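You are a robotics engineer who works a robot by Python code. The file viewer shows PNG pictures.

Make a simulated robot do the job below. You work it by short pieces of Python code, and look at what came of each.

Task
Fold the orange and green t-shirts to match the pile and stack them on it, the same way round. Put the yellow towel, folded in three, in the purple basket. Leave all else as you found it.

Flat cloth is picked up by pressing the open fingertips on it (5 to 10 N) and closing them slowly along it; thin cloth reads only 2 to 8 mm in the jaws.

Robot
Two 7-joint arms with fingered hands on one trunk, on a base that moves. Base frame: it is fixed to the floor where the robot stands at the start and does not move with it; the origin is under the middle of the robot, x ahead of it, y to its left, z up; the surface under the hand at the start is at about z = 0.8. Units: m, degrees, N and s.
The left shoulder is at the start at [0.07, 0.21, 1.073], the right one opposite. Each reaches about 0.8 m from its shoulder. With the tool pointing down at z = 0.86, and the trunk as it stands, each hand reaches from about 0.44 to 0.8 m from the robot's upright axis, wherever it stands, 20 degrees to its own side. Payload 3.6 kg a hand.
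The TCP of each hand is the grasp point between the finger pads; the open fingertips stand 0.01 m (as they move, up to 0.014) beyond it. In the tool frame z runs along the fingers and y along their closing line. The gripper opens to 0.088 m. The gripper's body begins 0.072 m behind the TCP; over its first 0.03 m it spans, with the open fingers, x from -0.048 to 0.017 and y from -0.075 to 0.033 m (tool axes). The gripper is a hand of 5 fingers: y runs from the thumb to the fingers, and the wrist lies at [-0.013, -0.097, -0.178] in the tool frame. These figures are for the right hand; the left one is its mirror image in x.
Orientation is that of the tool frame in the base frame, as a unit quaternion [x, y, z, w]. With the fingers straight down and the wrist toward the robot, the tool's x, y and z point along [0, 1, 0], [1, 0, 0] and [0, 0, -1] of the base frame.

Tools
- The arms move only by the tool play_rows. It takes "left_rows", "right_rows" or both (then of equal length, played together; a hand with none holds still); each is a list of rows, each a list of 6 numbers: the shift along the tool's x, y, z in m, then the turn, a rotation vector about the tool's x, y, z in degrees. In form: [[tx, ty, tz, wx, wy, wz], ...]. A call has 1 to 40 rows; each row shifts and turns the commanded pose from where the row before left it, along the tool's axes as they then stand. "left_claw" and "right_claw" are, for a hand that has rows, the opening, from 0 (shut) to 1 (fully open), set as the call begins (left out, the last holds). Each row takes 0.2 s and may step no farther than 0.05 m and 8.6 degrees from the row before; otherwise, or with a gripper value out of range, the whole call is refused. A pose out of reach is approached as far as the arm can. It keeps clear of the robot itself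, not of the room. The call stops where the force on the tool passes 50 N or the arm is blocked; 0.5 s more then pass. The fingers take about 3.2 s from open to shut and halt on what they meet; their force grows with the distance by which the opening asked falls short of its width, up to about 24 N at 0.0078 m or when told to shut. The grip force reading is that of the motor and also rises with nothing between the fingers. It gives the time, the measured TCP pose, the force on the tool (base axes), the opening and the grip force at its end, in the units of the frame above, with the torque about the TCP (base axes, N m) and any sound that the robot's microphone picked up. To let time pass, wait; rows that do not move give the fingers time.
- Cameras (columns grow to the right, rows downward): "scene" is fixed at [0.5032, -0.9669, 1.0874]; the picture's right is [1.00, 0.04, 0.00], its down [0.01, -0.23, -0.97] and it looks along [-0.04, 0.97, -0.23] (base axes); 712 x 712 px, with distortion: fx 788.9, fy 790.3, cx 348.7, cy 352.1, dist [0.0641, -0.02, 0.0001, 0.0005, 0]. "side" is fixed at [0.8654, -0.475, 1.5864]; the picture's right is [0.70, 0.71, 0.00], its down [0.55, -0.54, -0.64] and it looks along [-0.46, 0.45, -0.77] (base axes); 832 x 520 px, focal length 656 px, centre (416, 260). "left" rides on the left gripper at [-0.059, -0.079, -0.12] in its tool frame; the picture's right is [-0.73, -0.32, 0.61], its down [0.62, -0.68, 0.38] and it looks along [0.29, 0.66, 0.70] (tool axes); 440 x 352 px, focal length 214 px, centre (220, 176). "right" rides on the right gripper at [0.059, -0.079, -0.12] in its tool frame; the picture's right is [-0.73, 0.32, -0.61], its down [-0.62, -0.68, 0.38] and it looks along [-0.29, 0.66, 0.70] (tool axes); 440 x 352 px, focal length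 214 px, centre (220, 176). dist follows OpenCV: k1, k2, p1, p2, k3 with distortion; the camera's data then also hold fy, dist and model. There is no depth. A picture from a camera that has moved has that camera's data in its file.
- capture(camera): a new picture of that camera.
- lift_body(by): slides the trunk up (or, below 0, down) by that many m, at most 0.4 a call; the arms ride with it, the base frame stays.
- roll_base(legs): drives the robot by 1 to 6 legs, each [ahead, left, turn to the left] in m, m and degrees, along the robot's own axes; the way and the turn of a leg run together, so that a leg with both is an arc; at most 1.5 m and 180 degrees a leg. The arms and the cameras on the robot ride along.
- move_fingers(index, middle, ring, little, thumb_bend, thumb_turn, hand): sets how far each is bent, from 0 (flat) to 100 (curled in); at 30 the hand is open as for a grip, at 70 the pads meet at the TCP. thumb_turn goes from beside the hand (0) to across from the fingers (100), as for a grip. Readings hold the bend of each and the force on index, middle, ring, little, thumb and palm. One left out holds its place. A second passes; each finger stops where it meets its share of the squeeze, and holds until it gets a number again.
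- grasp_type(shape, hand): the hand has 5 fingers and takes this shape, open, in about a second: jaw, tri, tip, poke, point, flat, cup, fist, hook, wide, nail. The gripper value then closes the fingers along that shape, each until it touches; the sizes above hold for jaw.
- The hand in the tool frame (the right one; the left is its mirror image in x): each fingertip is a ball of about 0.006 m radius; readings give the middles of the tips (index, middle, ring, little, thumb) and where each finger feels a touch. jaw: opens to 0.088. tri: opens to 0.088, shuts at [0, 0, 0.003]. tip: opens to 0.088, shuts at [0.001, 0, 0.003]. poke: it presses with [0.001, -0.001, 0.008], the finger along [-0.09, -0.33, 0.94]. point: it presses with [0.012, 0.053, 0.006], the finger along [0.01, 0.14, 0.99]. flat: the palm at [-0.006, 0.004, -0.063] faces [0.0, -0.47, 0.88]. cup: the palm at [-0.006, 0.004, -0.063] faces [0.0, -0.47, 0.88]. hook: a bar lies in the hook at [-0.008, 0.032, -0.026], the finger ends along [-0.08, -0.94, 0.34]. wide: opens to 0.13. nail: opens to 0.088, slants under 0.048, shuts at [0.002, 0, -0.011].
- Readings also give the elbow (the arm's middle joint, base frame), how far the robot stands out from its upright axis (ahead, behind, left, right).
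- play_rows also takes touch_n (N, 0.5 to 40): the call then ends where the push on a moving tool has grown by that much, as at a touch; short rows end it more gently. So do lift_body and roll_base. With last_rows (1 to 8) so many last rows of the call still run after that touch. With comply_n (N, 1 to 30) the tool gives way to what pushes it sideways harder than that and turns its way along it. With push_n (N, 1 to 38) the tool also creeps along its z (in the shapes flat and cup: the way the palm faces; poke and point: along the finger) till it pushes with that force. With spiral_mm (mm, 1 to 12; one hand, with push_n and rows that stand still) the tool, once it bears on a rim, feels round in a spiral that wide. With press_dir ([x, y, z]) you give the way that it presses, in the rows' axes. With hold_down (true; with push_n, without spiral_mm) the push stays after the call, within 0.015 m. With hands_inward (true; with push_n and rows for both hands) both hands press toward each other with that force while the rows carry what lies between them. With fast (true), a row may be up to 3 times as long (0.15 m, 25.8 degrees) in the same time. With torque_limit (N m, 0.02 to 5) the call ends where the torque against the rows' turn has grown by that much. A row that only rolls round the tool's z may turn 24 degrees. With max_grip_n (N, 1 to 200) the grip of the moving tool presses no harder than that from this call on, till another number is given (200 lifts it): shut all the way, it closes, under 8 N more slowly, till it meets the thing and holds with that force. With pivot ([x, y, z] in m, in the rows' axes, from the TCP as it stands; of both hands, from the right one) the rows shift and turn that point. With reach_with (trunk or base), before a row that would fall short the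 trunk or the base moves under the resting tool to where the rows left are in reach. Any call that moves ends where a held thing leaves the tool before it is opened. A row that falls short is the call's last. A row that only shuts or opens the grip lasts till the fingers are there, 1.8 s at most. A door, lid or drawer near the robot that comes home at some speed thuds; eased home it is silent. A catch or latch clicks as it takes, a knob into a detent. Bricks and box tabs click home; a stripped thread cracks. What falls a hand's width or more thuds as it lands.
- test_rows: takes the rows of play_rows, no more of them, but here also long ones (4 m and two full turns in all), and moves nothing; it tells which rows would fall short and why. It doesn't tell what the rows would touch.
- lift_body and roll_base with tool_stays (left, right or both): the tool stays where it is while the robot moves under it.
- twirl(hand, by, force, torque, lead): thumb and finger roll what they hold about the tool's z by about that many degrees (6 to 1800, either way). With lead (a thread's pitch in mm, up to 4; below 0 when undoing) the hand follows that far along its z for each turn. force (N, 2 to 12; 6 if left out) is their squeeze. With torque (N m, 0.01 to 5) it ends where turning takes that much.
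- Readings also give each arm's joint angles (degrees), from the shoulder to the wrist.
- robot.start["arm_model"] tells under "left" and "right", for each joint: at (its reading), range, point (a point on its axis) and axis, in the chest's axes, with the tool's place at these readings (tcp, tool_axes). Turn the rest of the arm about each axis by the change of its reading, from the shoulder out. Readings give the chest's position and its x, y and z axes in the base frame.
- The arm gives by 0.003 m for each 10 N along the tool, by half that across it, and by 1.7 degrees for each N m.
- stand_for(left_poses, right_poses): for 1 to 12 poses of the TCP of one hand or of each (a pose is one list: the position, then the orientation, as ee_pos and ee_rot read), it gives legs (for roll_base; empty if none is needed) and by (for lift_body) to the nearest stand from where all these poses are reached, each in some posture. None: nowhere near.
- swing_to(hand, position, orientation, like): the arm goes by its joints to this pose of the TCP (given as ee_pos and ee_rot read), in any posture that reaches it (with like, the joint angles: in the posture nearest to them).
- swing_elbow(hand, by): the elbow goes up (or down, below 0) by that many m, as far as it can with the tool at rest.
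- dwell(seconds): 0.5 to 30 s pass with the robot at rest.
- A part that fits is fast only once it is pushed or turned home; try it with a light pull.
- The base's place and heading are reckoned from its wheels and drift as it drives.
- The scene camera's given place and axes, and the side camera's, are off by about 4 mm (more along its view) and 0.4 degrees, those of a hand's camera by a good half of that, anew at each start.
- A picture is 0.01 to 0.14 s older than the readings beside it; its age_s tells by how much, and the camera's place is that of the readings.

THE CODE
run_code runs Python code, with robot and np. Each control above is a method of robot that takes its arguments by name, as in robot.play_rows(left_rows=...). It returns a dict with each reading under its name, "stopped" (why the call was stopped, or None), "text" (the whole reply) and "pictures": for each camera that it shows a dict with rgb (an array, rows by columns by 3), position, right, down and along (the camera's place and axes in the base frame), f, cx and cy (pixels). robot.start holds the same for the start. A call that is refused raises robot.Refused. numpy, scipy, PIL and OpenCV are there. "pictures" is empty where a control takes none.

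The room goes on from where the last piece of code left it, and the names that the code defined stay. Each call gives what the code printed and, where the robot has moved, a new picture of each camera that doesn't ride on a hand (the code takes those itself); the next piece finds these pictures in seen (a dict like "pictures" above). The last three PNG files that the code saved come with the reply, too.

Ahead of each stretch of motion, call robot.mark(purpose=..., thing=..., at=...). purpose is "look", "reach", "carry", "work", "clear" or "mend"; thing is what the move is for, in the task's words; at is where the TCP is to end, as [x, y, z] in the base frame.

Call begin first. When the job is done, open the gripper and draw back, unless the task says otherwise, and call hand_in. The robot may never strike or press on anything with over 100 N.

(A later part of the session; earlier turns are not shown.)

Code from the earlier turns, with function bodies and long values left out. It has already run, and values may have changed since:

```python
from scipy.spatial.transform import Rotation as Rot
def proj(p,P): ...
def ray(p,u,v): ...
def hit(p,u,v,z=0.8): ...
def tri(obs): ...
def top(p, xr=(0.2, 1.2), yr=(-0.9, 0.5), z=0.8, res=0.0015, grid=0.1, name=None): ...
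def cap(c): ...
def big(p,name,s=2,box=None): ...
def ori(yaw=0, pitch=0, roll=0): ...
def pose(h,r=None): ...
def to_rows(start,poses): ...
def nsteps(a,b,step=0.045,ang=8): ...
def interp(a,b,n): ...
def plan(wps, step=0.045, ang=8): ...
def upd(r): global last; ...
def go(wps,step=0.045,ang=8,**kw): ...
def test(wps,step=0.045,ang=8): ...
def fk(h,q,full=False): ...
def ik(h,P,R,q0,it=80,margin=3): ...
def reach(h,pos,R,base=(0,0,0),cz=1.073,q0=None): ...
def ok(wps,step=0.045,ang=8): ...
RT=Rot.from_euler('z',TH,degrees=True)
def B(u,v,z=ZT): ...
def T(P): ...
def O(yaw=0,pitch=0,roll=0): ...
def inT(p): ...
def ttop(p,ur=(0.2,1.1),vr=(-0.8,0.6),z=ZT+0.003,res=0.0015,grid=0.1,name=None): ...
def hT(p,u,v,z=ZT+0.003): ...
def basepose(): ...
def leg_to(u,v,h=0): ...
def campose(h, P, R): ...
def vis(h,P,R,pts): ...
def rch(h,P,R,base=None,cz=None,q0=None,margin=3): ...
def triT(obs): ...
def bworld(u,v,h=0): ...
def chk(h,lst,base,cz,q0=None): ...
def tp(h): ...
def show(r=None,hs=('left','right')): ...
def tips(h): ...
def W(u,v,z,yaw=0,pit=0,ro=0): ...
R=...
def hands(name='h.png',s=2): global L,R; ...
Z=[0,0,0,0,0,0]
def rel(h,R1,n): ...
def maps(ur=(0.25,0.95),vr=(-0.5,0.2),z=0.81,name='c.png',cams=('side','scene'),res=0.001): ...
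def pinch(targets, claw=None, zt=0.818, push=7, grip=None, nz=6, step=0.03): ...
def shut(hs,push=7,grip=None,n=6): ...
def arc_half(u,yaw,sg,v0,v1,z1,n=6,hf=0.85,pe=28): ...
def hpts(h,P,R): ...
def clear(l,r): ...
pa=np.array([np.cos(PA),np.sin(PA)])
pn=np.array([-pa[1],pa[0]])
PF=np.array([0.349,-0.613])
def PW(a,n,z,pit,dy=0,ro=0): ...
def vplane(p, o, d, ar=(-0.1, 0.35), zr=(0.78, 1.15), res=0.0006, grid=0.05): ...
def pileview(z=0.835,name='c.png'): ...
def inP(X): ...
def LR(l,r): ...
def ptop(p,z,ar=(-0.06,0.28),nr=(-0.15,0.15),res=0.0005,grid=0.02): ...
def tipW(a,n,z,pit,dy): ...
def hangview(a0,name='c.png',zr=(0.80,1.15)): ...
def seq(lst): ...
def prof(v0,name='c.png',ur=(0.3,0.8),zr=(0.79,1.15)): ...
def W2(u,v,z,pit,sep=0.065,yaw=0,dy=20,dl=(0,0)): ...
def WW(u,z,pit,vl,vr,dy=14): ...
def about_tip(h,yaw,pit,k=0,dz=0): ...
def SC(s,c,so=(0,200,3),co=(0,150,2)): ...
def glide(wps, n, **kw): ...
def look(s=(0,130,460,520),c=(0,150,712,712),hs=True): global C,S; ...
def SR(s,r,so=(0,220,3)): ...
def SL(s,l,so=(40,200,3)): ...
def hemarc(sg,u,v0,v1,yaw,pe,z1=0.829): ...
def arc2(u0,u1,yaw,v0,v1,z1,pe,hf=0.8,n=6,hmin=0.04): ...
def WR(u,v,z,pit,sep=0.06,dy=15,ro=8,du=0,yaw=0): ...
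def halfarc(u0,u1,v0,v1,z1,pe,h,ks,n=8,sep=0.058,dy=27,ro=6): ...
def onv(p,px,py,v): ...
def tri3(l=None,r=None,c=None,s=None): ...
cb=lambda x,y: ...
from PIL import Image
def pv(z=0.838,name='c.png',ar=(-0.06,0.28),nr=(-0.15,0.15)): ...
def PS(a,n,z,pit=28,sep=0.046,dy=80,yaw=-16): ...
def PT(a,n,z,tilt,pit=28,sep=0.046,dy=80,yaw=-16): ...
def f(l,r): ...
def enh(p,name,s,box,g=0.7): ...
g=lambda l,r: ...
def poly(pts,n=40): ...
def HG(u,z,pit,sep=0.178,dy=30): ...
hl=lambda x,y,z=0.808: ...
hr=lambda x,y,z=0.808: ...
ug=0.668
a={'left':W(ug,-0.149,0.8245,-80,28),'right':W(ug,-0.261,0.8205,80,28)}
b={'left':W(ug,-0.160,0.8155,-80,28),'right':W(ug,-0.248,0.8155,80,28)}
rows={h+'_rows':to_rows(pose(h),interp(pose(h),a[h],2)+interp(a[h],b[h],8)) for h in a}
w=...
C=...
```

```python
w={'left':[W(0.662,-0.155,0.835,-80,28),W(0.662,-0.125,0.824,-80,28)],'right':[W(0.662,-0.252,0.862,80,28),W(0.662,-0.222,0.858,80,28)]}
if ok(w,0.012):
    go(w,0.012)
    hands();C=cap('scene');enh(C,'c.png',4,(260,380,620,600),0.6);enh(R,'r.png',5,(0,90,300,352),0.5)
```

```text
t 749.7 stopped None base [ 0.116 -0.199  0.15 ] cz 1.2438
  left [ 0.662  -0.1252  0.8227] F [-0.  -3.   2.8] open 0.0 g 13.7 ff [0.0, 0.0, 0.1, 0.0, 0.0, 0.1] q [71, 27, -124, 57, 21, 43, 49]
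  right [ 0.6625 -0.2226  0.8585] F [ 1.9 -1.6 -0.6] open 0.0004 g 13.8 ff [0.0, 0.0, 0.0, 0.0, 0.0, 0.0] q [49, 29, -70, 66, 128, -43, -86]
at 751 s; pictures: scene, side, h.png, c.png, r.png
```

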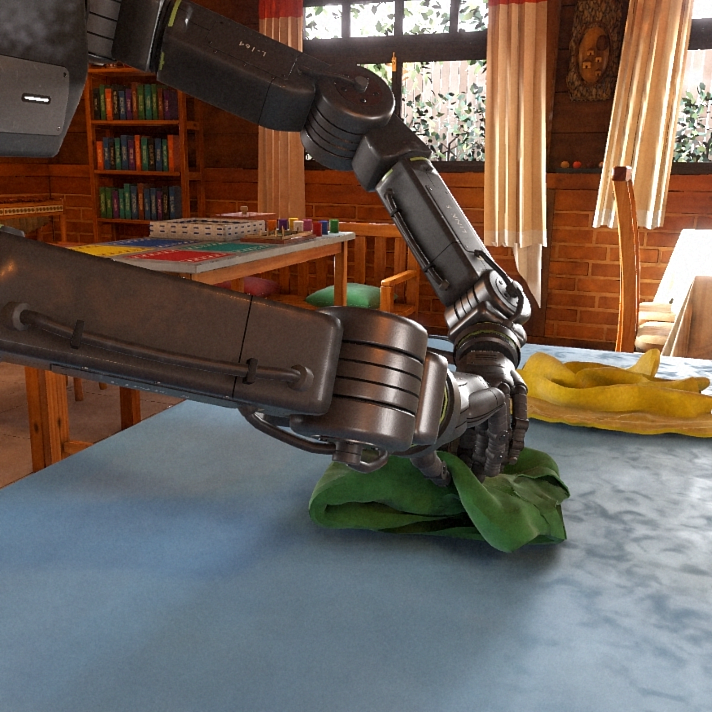

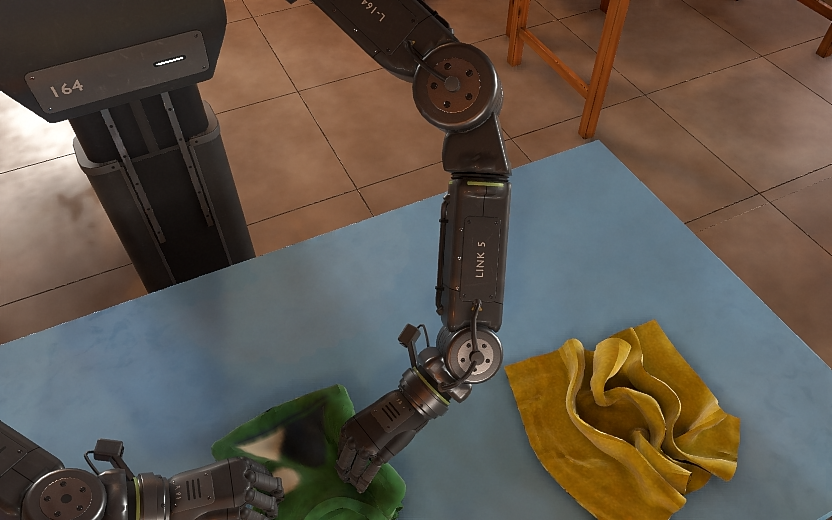

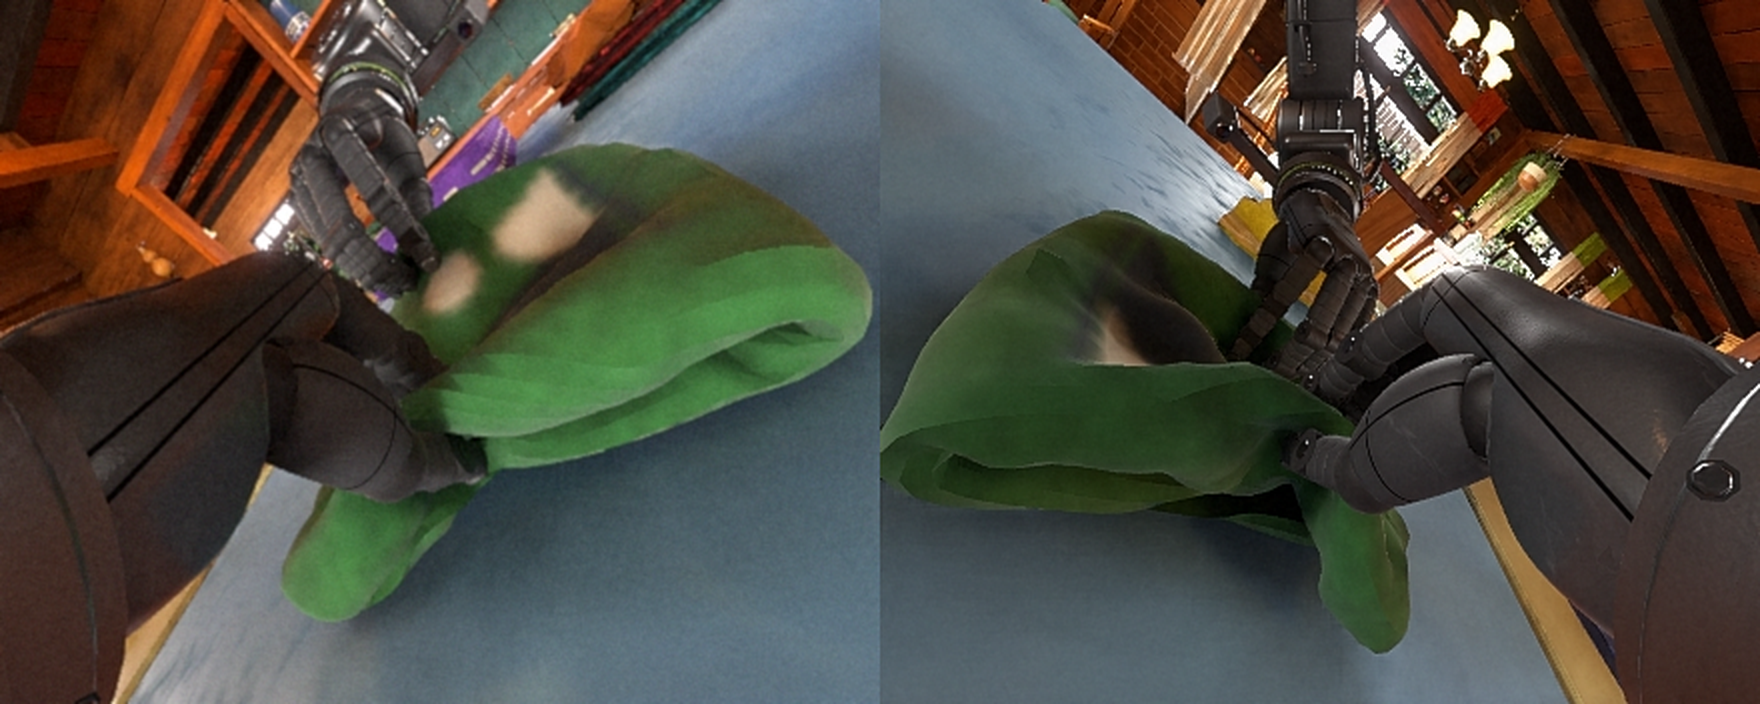

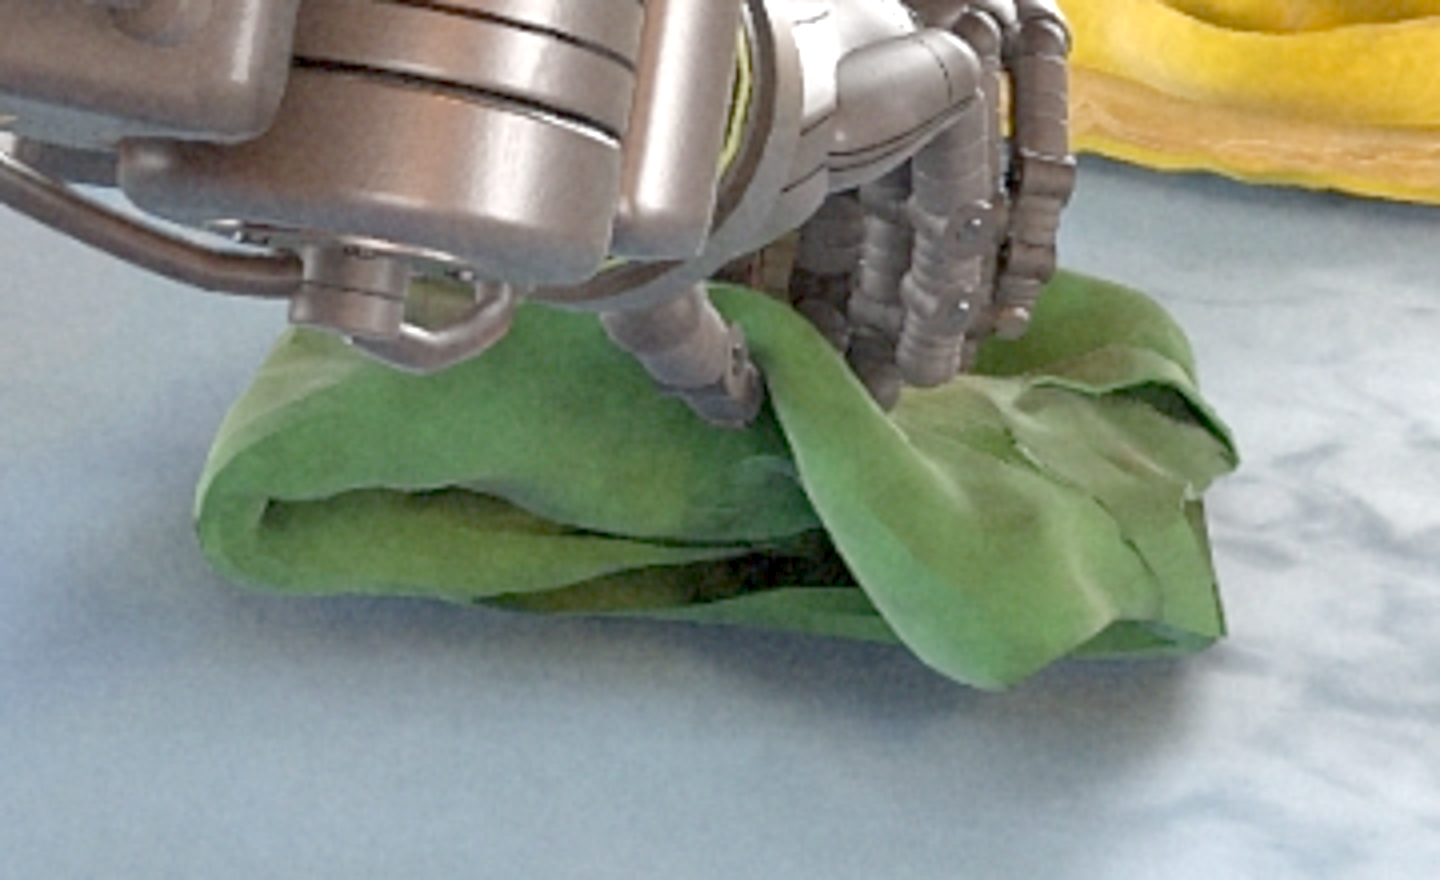

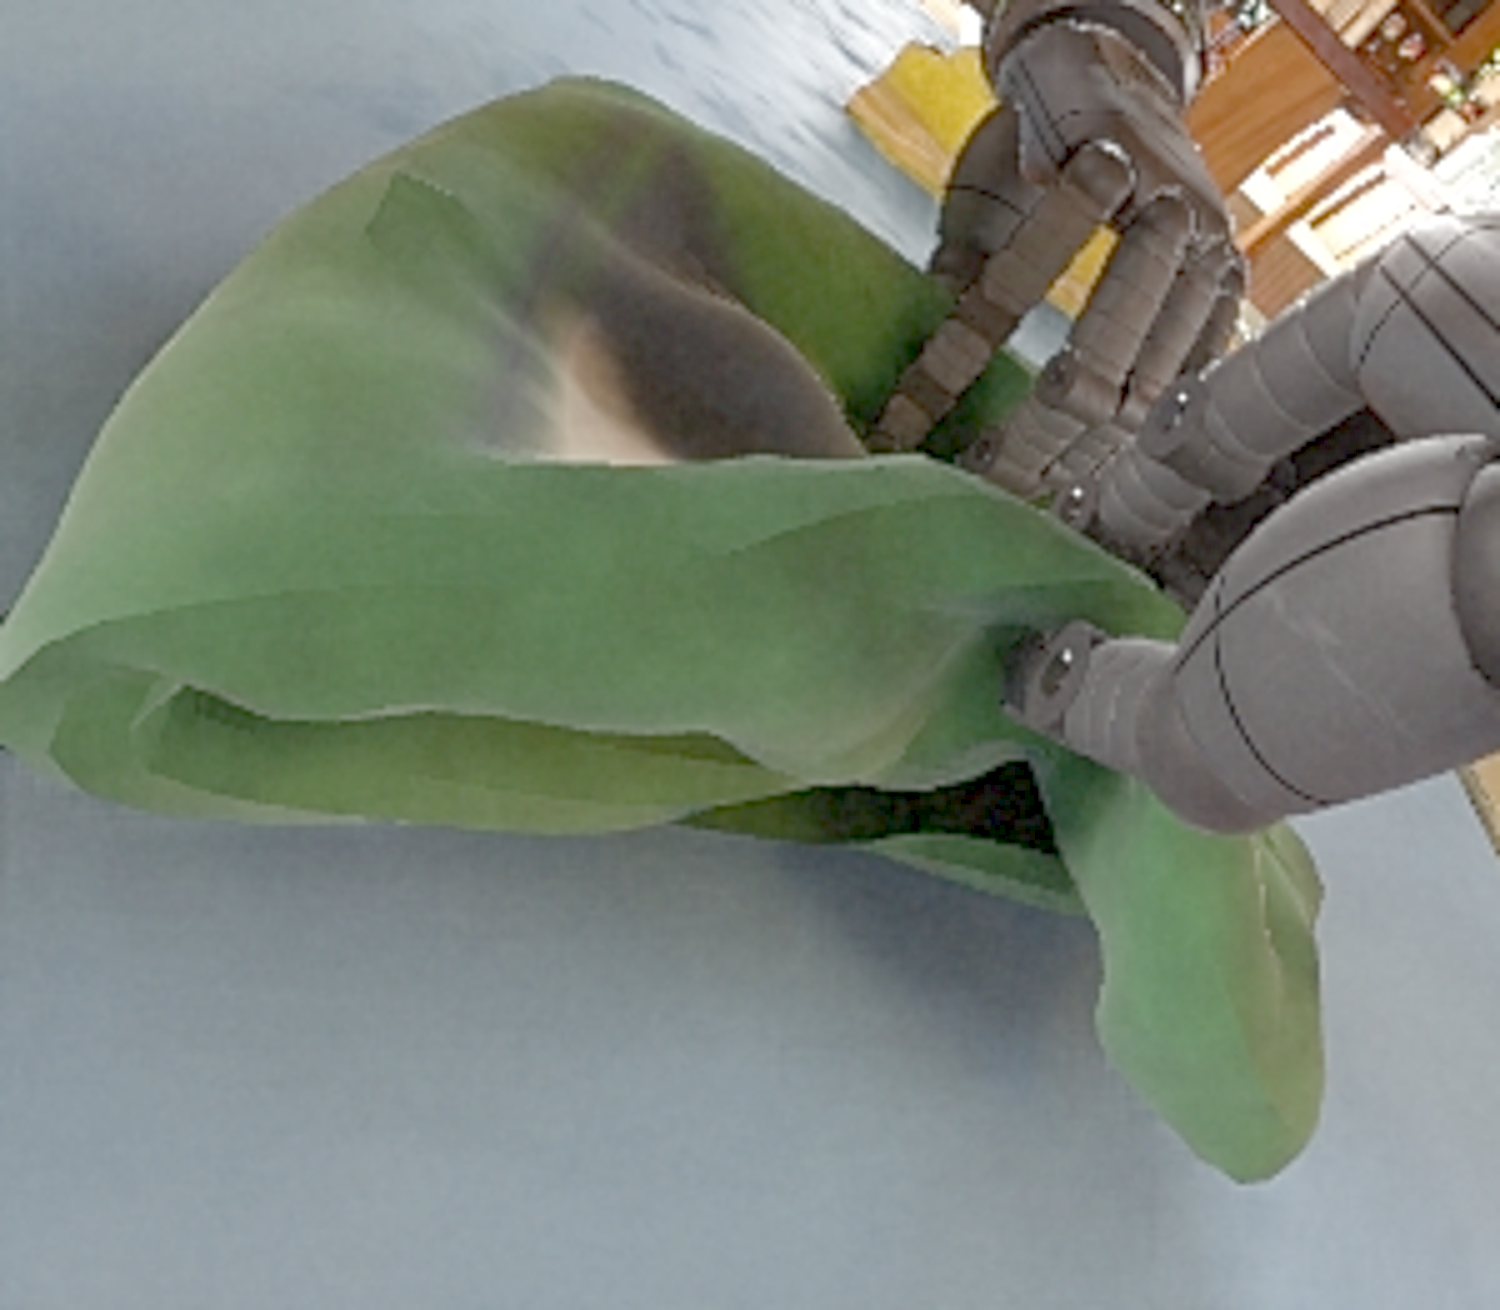

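```python
for p,z in [((100,800),0.81),((500,830),0.81),((700,825),0.805),((850,842),0.805),((1080,912),0.805),((870,785),0.83),((1250,1180),0.81)]:
    print(p,hT(R,p[0]/5,90+p[1]/5,z))
print([hT(C,260+x/4,380+y/4,0.803)[:2] for x,y in [(250,590),(480,603),(700,628),(890,642),(1220,640)]])
print(tips('left'),tips('right'))
```

```text
(100, 800) [ 0.5785 -0.2596  0.81  ]
(500, 830) [ 0.6128 -0.2476  0.81  ]
(700, 825) [ 0.6391 -0.2317  0.805 ]
(850, 842) [ 0.6643 -0.2235  0.805 ]
(1080, 912) [ 0.7157 -0.2162  0.805 ]
(870, 785) [ 0.6499 -0.2367  0.83  ]
(1250, 1180) [ 0.7431 -0.257   0.81  ]
[array([ 0.5572, -0.2134]), array([ 0.6022, -0.2022]), array([ 0.6458, -0.1968]), array([ 0.6816, -0.189 ]), array([ 0.7407, -0.1645])]
[[ 0.653  -0.1288  0.8203]
 [ 0.6709 -0.1292  0.8206]
 [ 0.6854 -0.1211  0.823 ]
 [ 0.6981 -0.1231  0.8373]
 [ 0.6602 -0.1169  0.8134]] [[ 0.6563 -0.2152  0.8573]
 [ 0.6737 -0.2171  0.8581]
 [ 0.6862 -0.2268  0.8578]
 [ 0.6971 -0.233   0.8681]
 [ 0.6603 -0.2274  0.8526]]
at 751 s; pictures: none, as the robot has not moved
```

```python
go({'right':[W(0.658,-0.23,0.83,80,28)]},0.012)
glide({'right':W(0.644,-0.243,0.8225,80,28)},6,right_claw=0.45)
print(tips('right')[[1,4]])
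hands();C=cap('scene');enh(R,'r.png',4,(0,90,300,352),0.5)
```

```text
t 753.7 stopped None base [ 0.116 -0.199  0.15 ] cz 1.2438
  right [ 0.6579 -0.2292  0.8303] F [ 1.8 -0.2 -0.5] open 0.0004 g 13.8 ff [0.1, 0.0, 0.1, 0.0, 0.0, 0.1] q [46, 27, -67, 61, 128, -45, -92]
t 755.5 stopped None base [ 0.116 -0.199  0.15 ] cz 1.2438
  right [ 0.6443 -0.2429  0.8225] F [ 2.4 -1.2  0.9] open 0.0387 g 0.0 ff [0.1, 0.0, 0.0, 0.1, 1.4, 0.0] q [43, 29, -66, 63, 129, -45, -93]
[[ 0.6586 -0.2201  0.8322]
 [ 0.6399 -0.2634  0.8082]]
at 756 s; pictures: scene, side, h.png, r.png
```

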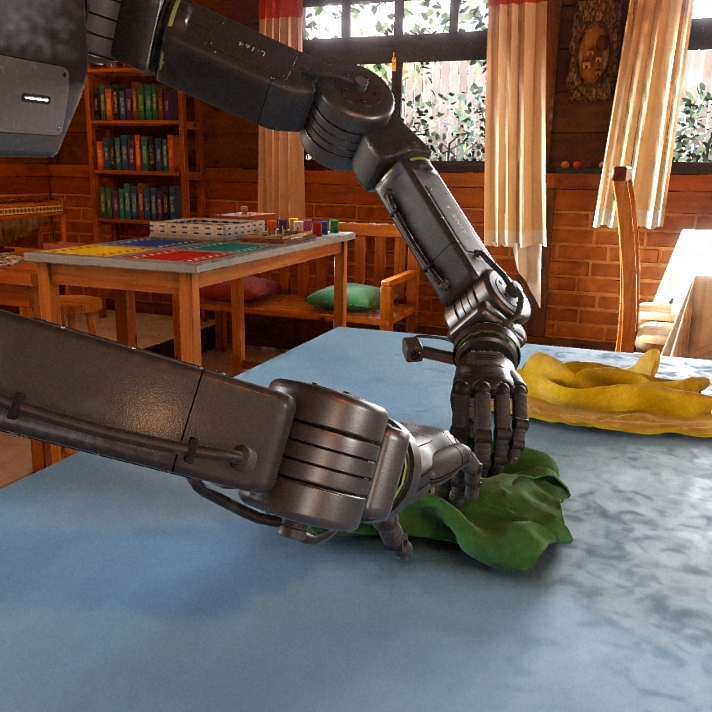

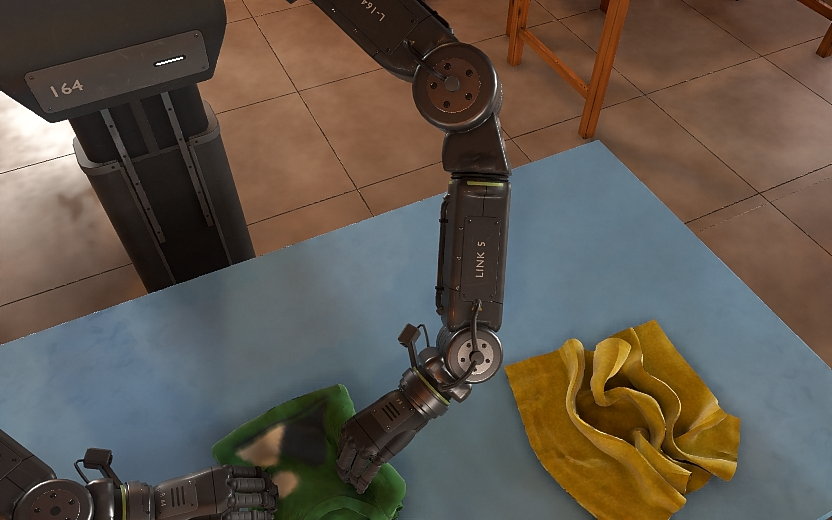

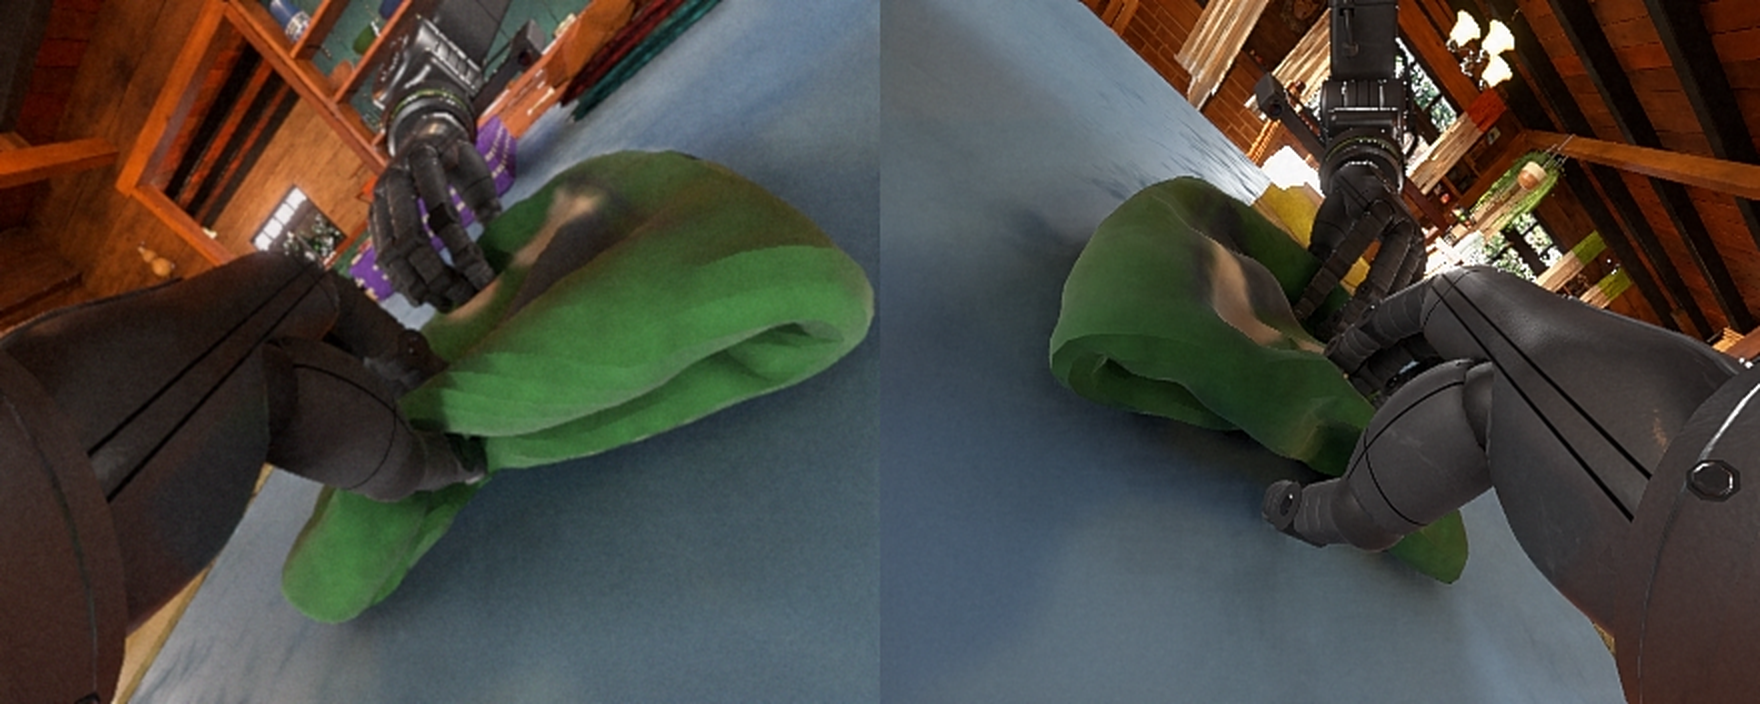

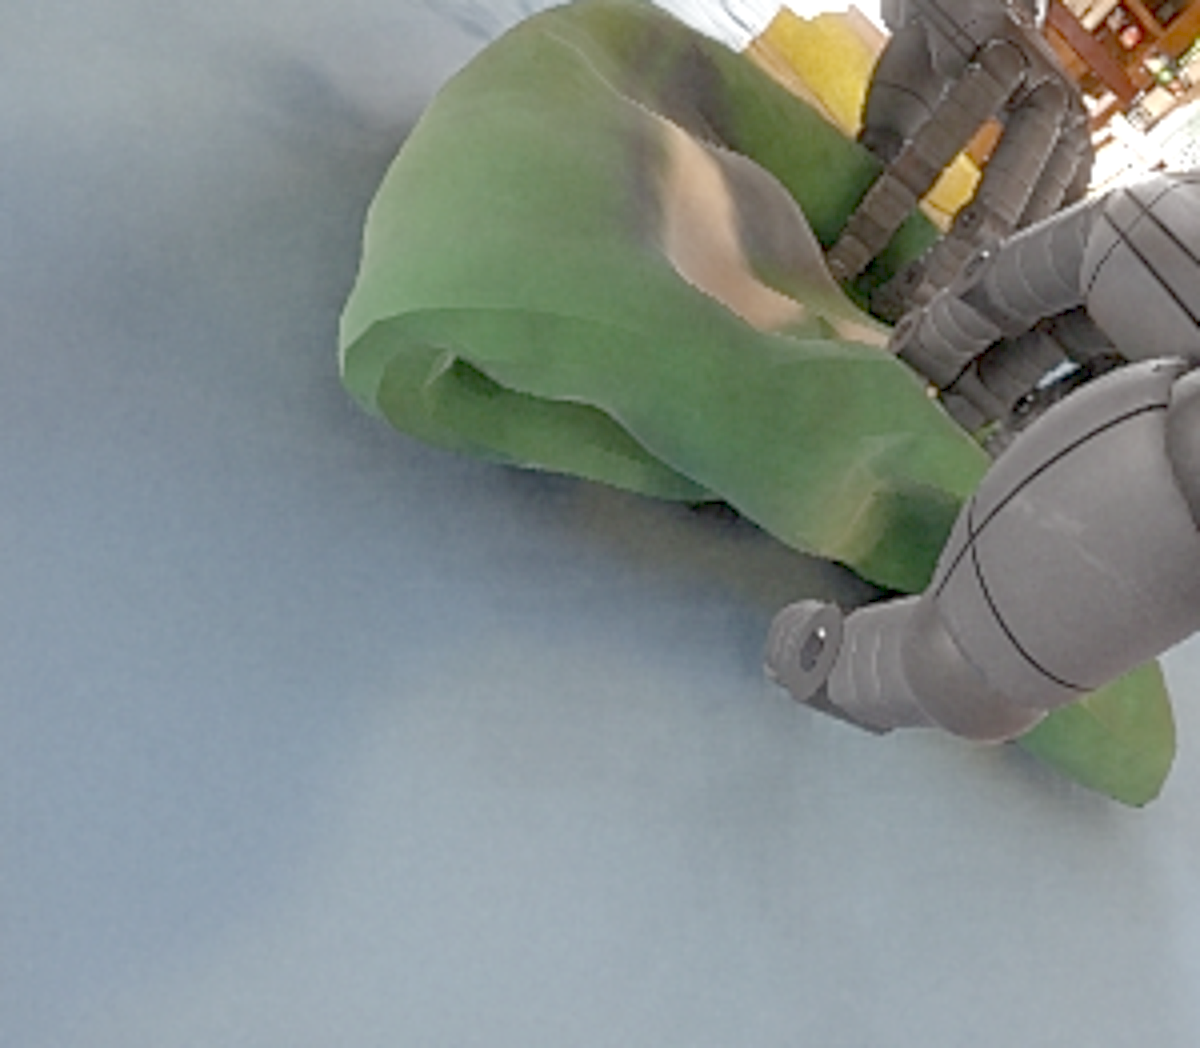

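```python
glide({'right':W(0.643,-0.229,0.8215,80,28)},3)
print(tips('right')[[1,4]])
a=W(0.642,-0.222,0.818,80,28);b=W(0.642,-0.212,0.813,80,28)
rows=to_rows(pose('right'),interp(pose('right'),a,2)+interp(a,b,5))+[Z]*2
upd(robot.play_rows(right_rows=rows,right_claw=0,max_grip_n=14,touch_n=25));show()
print(tips('right')[[1,4]])
hands()
```

```text
t 756.5 stopped None base [ 0.116 -0.199  0.15 ] cz 1.2439
  right [ 0.6429 -0.2312  0.8232] F [ 2.1 -4.3  5.7] open 0.0394 g 0.0 ff [0.0, 0.0, 0.1, 0.0, 6.1, 0.1] q [44, 28, -67, 64, 127, -43, -91]
[[ 0.6573 -0.2083  0.8326]
 [ 0.6385 -0.2533  0.8079]]
t 759.1 stopped None base [ 0.116 -0.199  0.15 ] cz 1.2444
  left [ 0.6616 -0.1252  0.8229] F [ 0.2 -1.8  2.4] open 0.0 g 13.8 ff [0.1, 0.0, 0.0, 0.0, 0.0, 0.0] q [71, 26, -124, 57, 21, 43, 49]
  right [ 0.6427 -0.2104  0.8152] F [ 3.  -2.9 10.4] open 0.0031 g 14.1 ff [0.1, 0.1, 0.1, 0.1, 0.0, 0.1] q [44, 25, -68, 62, 128, -42, -93]
[[ 0.6532 -0.206   0.8157]
 [ 0.6424 -0.2174  0.8094]]
at 759 s; pictures: scene, side, h.png
```

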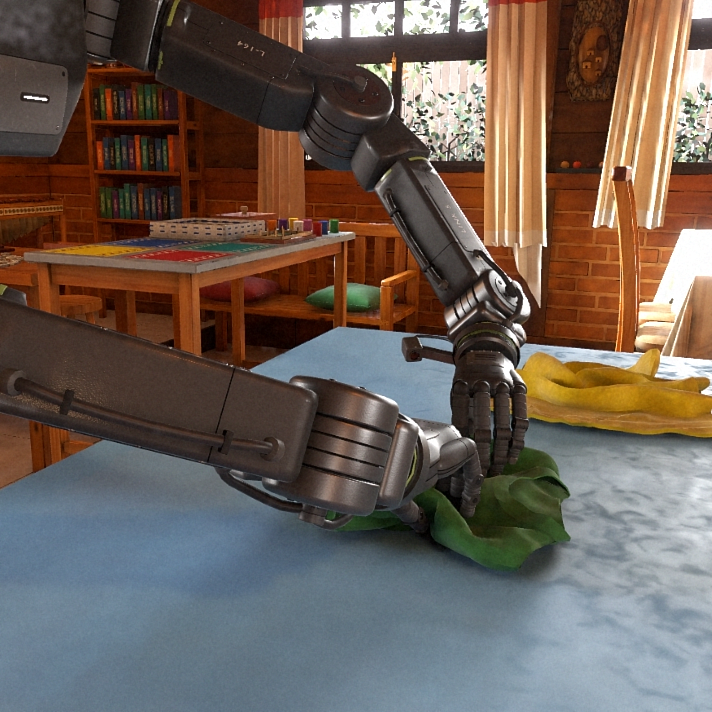

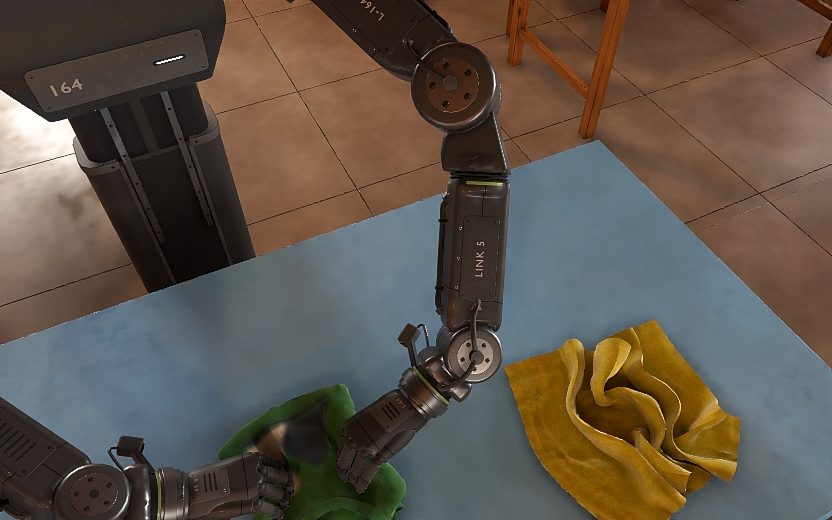

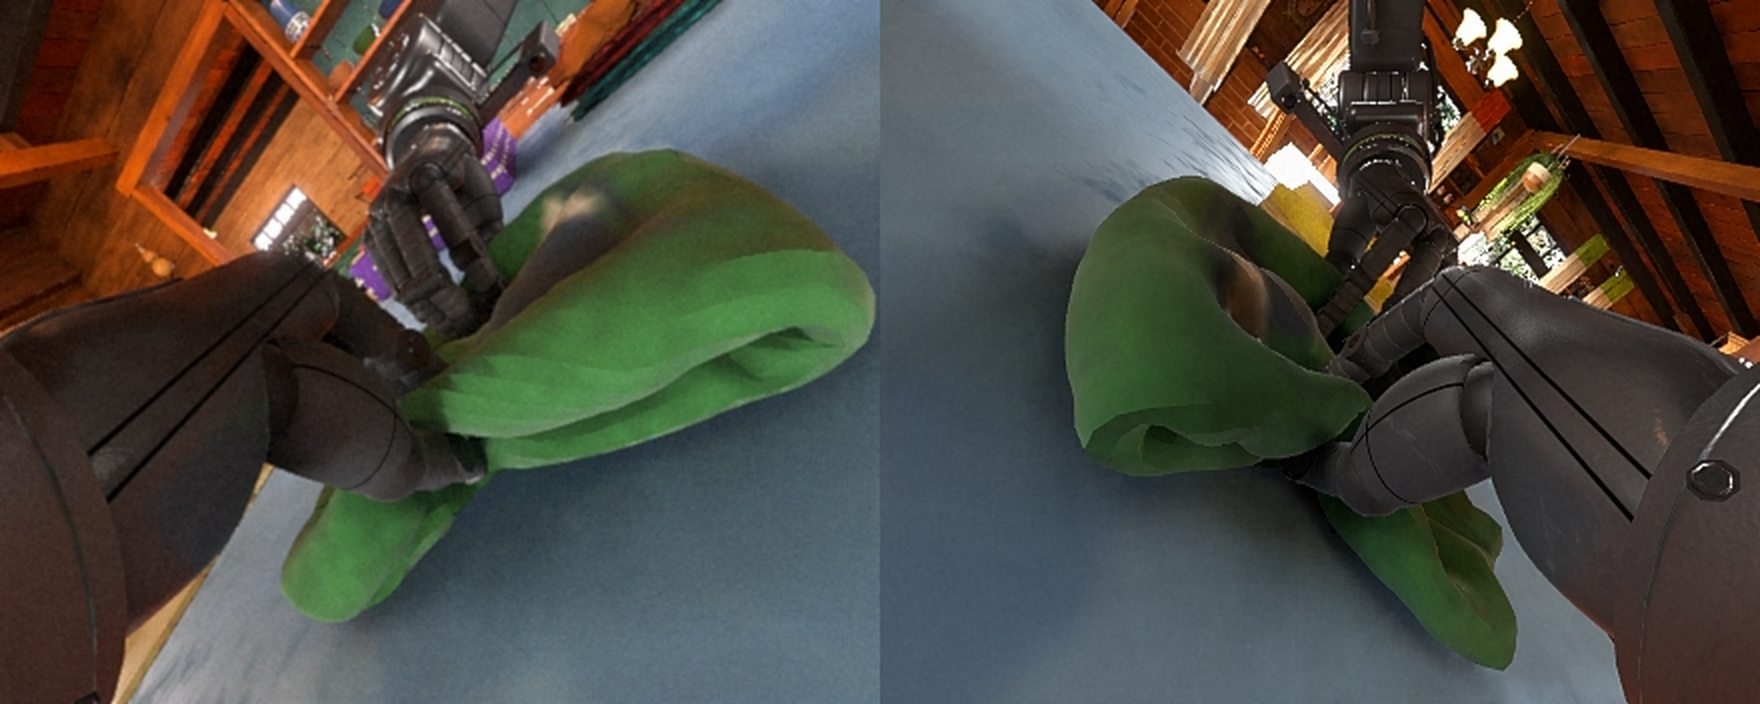

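```python
robot.mark(purpose='carry',thing='green t-shirt',at=list(PS(0.11,-0.013,0.895)['left'][0]))
w=seq([WR(0.65,-0.168,0.84,28,0.0435,80,0,0.009),WR(0.635,-0.168,0.885,28,0.045,80,0,0.009)])
if ok(w,0.015):
    go(w,0.015)
    hands();C=cap('scene');enh(C,'c.png',4,(260,380,620,600),0.6)
```

```text
t 760.8 stopped None base [ 0.116 -0.199  0.15 ] cz 1.2436
  left [ 0.645  -0.1229  0.8841] F [ 0.5 -2.  -0.1] open 0.0 g 14.4 ff [0.0, 0.0, 0.0, 0.0, 0.0, 0.1] q [82, 35, -126, 76, 19, 35, 53]
  right [ 0.6257 -0.2124  0.8809] F [ 2.  -1.6 -0.9] open 0.0022 g 14.1 ff [0.1, 0.0, 0.0, 0.0, 0.0, 0.1] q [49, 36, -74, 82, 124, -35, -77]
at 761 s; pictures: scene, side, h.png, c.png
```

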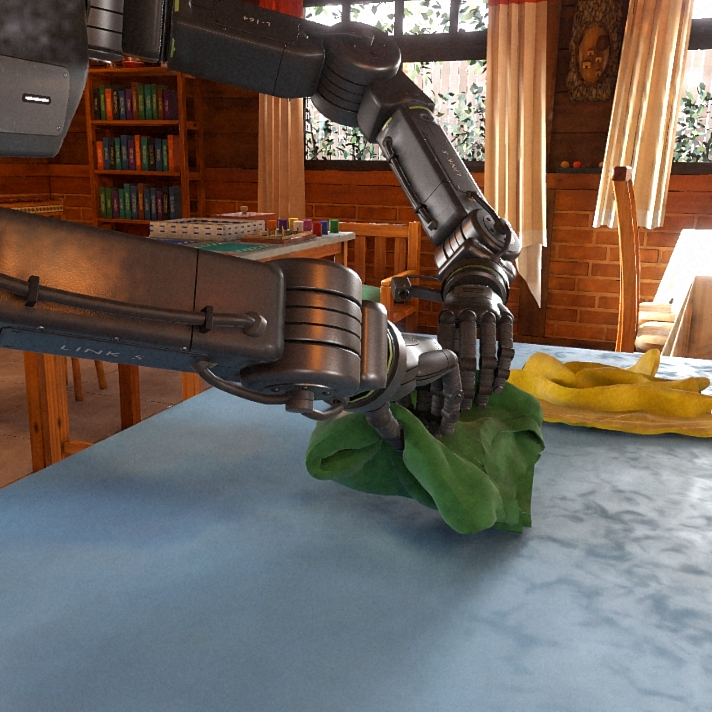

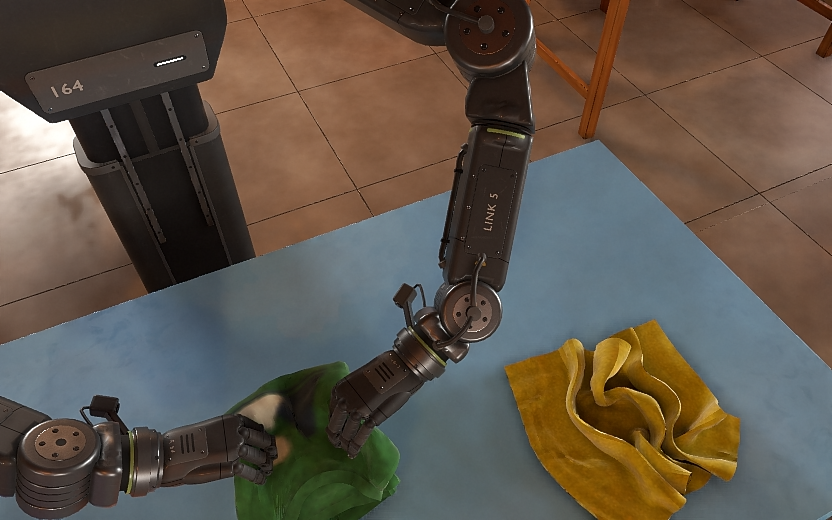

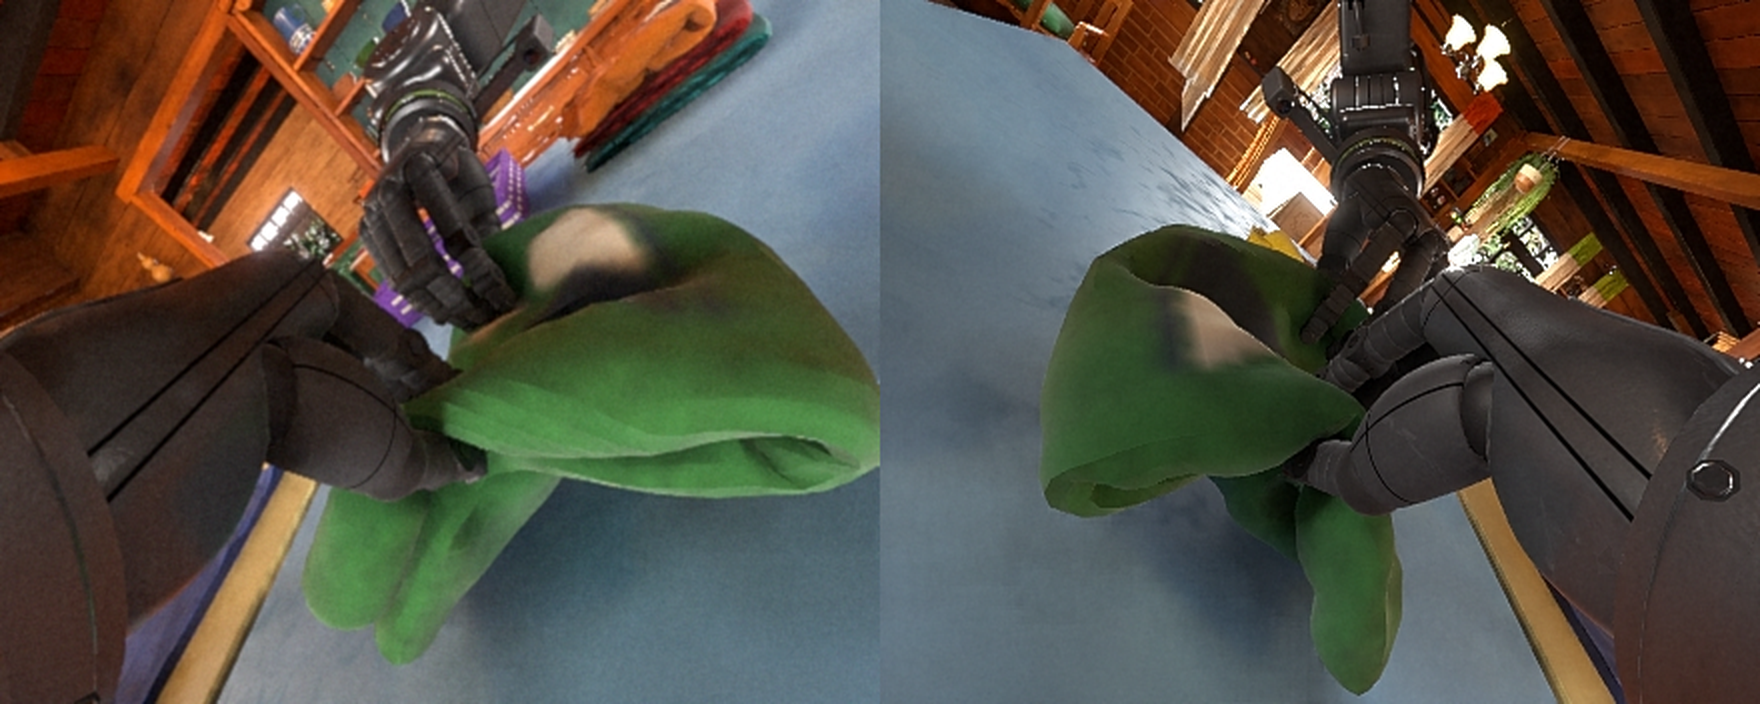

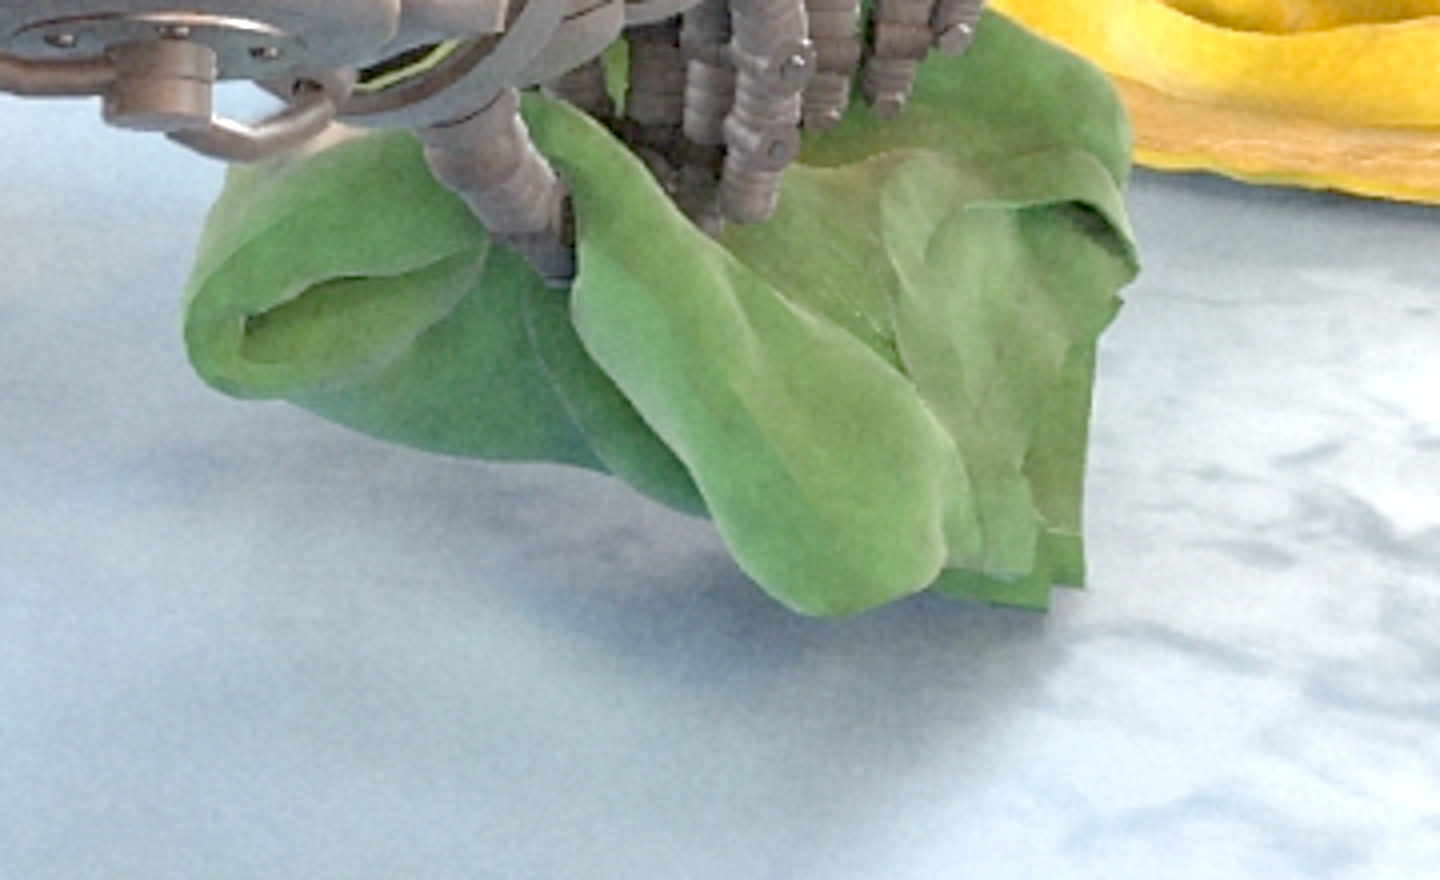

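```python
import inspect
show()
print(basepose(), PF, pa, pn)
hands()
```

```text
t 760.8 stopped None base [ 0.116 -0.199  0.15 ] cz 1.2436
  left [ 0.645  -0.1229  0.8841] F [ 0.5 -2.  -0.1] open 0.0 g 14.4 ff [0.0, 0.0, 0.0, 0.0, 0.0, 0.1] q [82, 35, -126, 76, 19, 35, 53]
  right [ 0.6257 -0.2124  0.8809] F [ 2.  -1.6 -0.9] open 0.0022 g 14.1 ff [0.1, 0.0, 0.0, 0.0, 0.0, 0.1] q [49, 36, -74, 82, 124, -35, -77]
[ 0.11595043 -0.1990949   0.15      ] [ 0.349 -0.613] [ 0.96770917 -0.25206936] [0.25206936 0.96770917]
at 761 s; pictures: h.png
```

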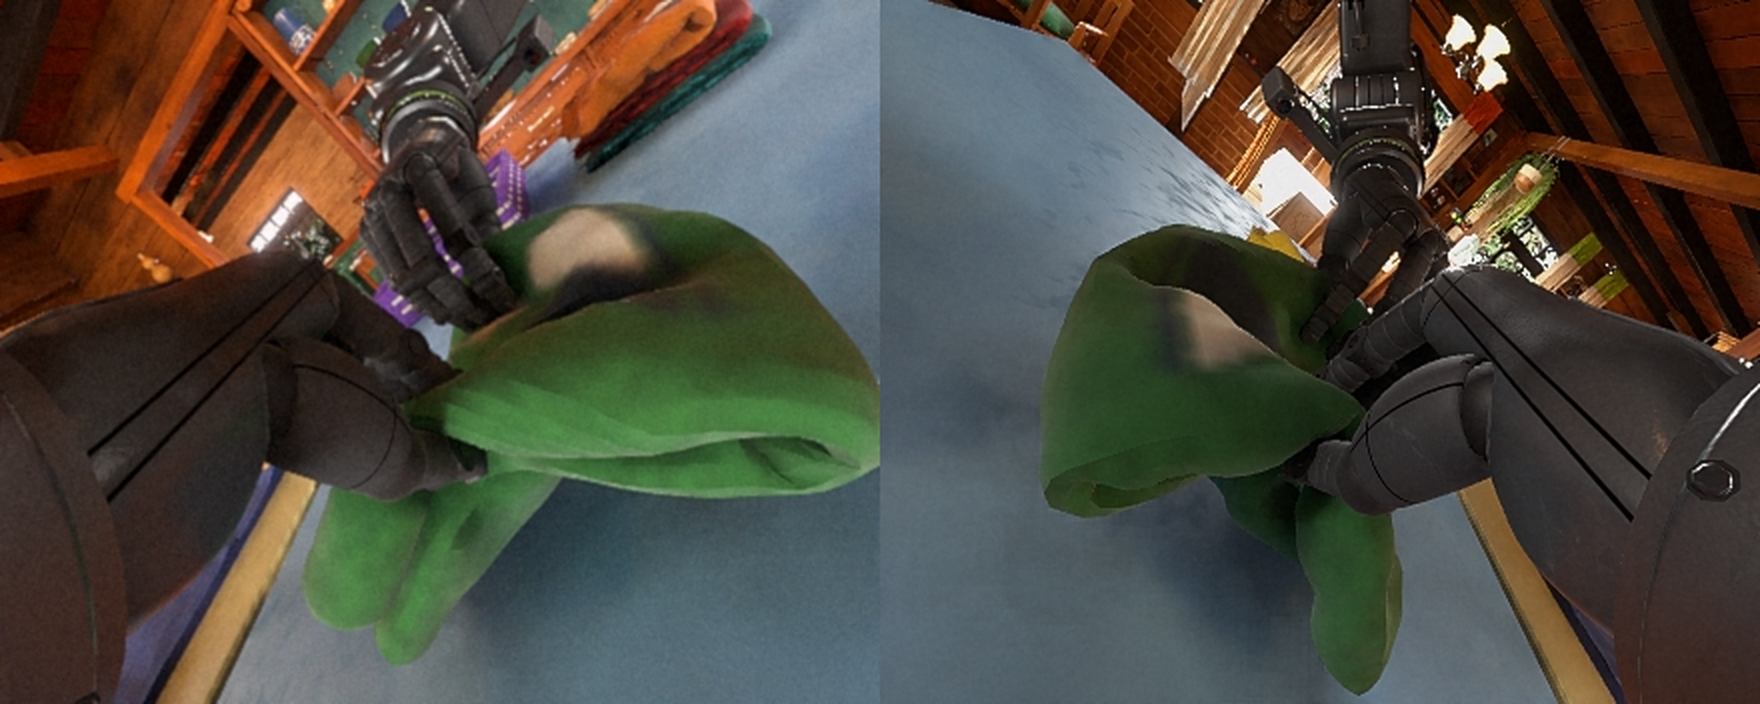

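```python
S=cap('scene');C=cap('side')
Image.fromarray(S['rgb']).save('s.png');Image.fromarray(C['rgb']).save('c.png')
def PTg(u,v,z,tilt,yaw=0,sep=0.045,du=0.009,pit=28,dy=80):
    # general two-hand pose with tilt, du offset along heading
    c,s=np.cos(np.radians(yaw)),np.sin(np.radians(yaw))
    w={'left':W(u-s*sep+du*c,v+c*sep+du*s,z,yaw-dy,pit,0),'right':W(u+s*sep-du*c,v-c*sep-du*s,z,yaw+dy,pit,0)}
    ax=RT.apply([-s,c,0]);Rr=Rot.from_rotvec(ax*np.radians(tilt))
    mid=(w['left'][0]+w['right'][0])/2
    return {h:(mid+Rr.apply(w[h][0]-mid),Rr*w[h][1]) for h in w}
w=PTg(0.635,-0.168,0.885,0)
for h in w: print(h,T(w[h][0]),tp(h),np.degrees((w[h][1].inv()*pose(h)[1]).magnitude()))
print(ok(seq([PTg(0.63,-0.17,0.94,0),PTg(0.58,-0.19,1.0,0)])))
print(ok(seq([PTg(0.63,-0.17,0.94,0),PTg(0.56,-0.199,1.0,0),PTg(0.56,-0.199,1.0,25),PTg(0.52,-0.199,0.9,0)])))
```

```text
left [ 0.644 -0.123  0.885] [ 0.645  -0.1229  0.8841] 0.29112565539025653
right [ 0.626 -0.213  0.885] [ 0.6257 -0.2124  0.8809] 0.5022231764133482
True
True
at 761 s; pictures: scene, side, s.png, c.png
```

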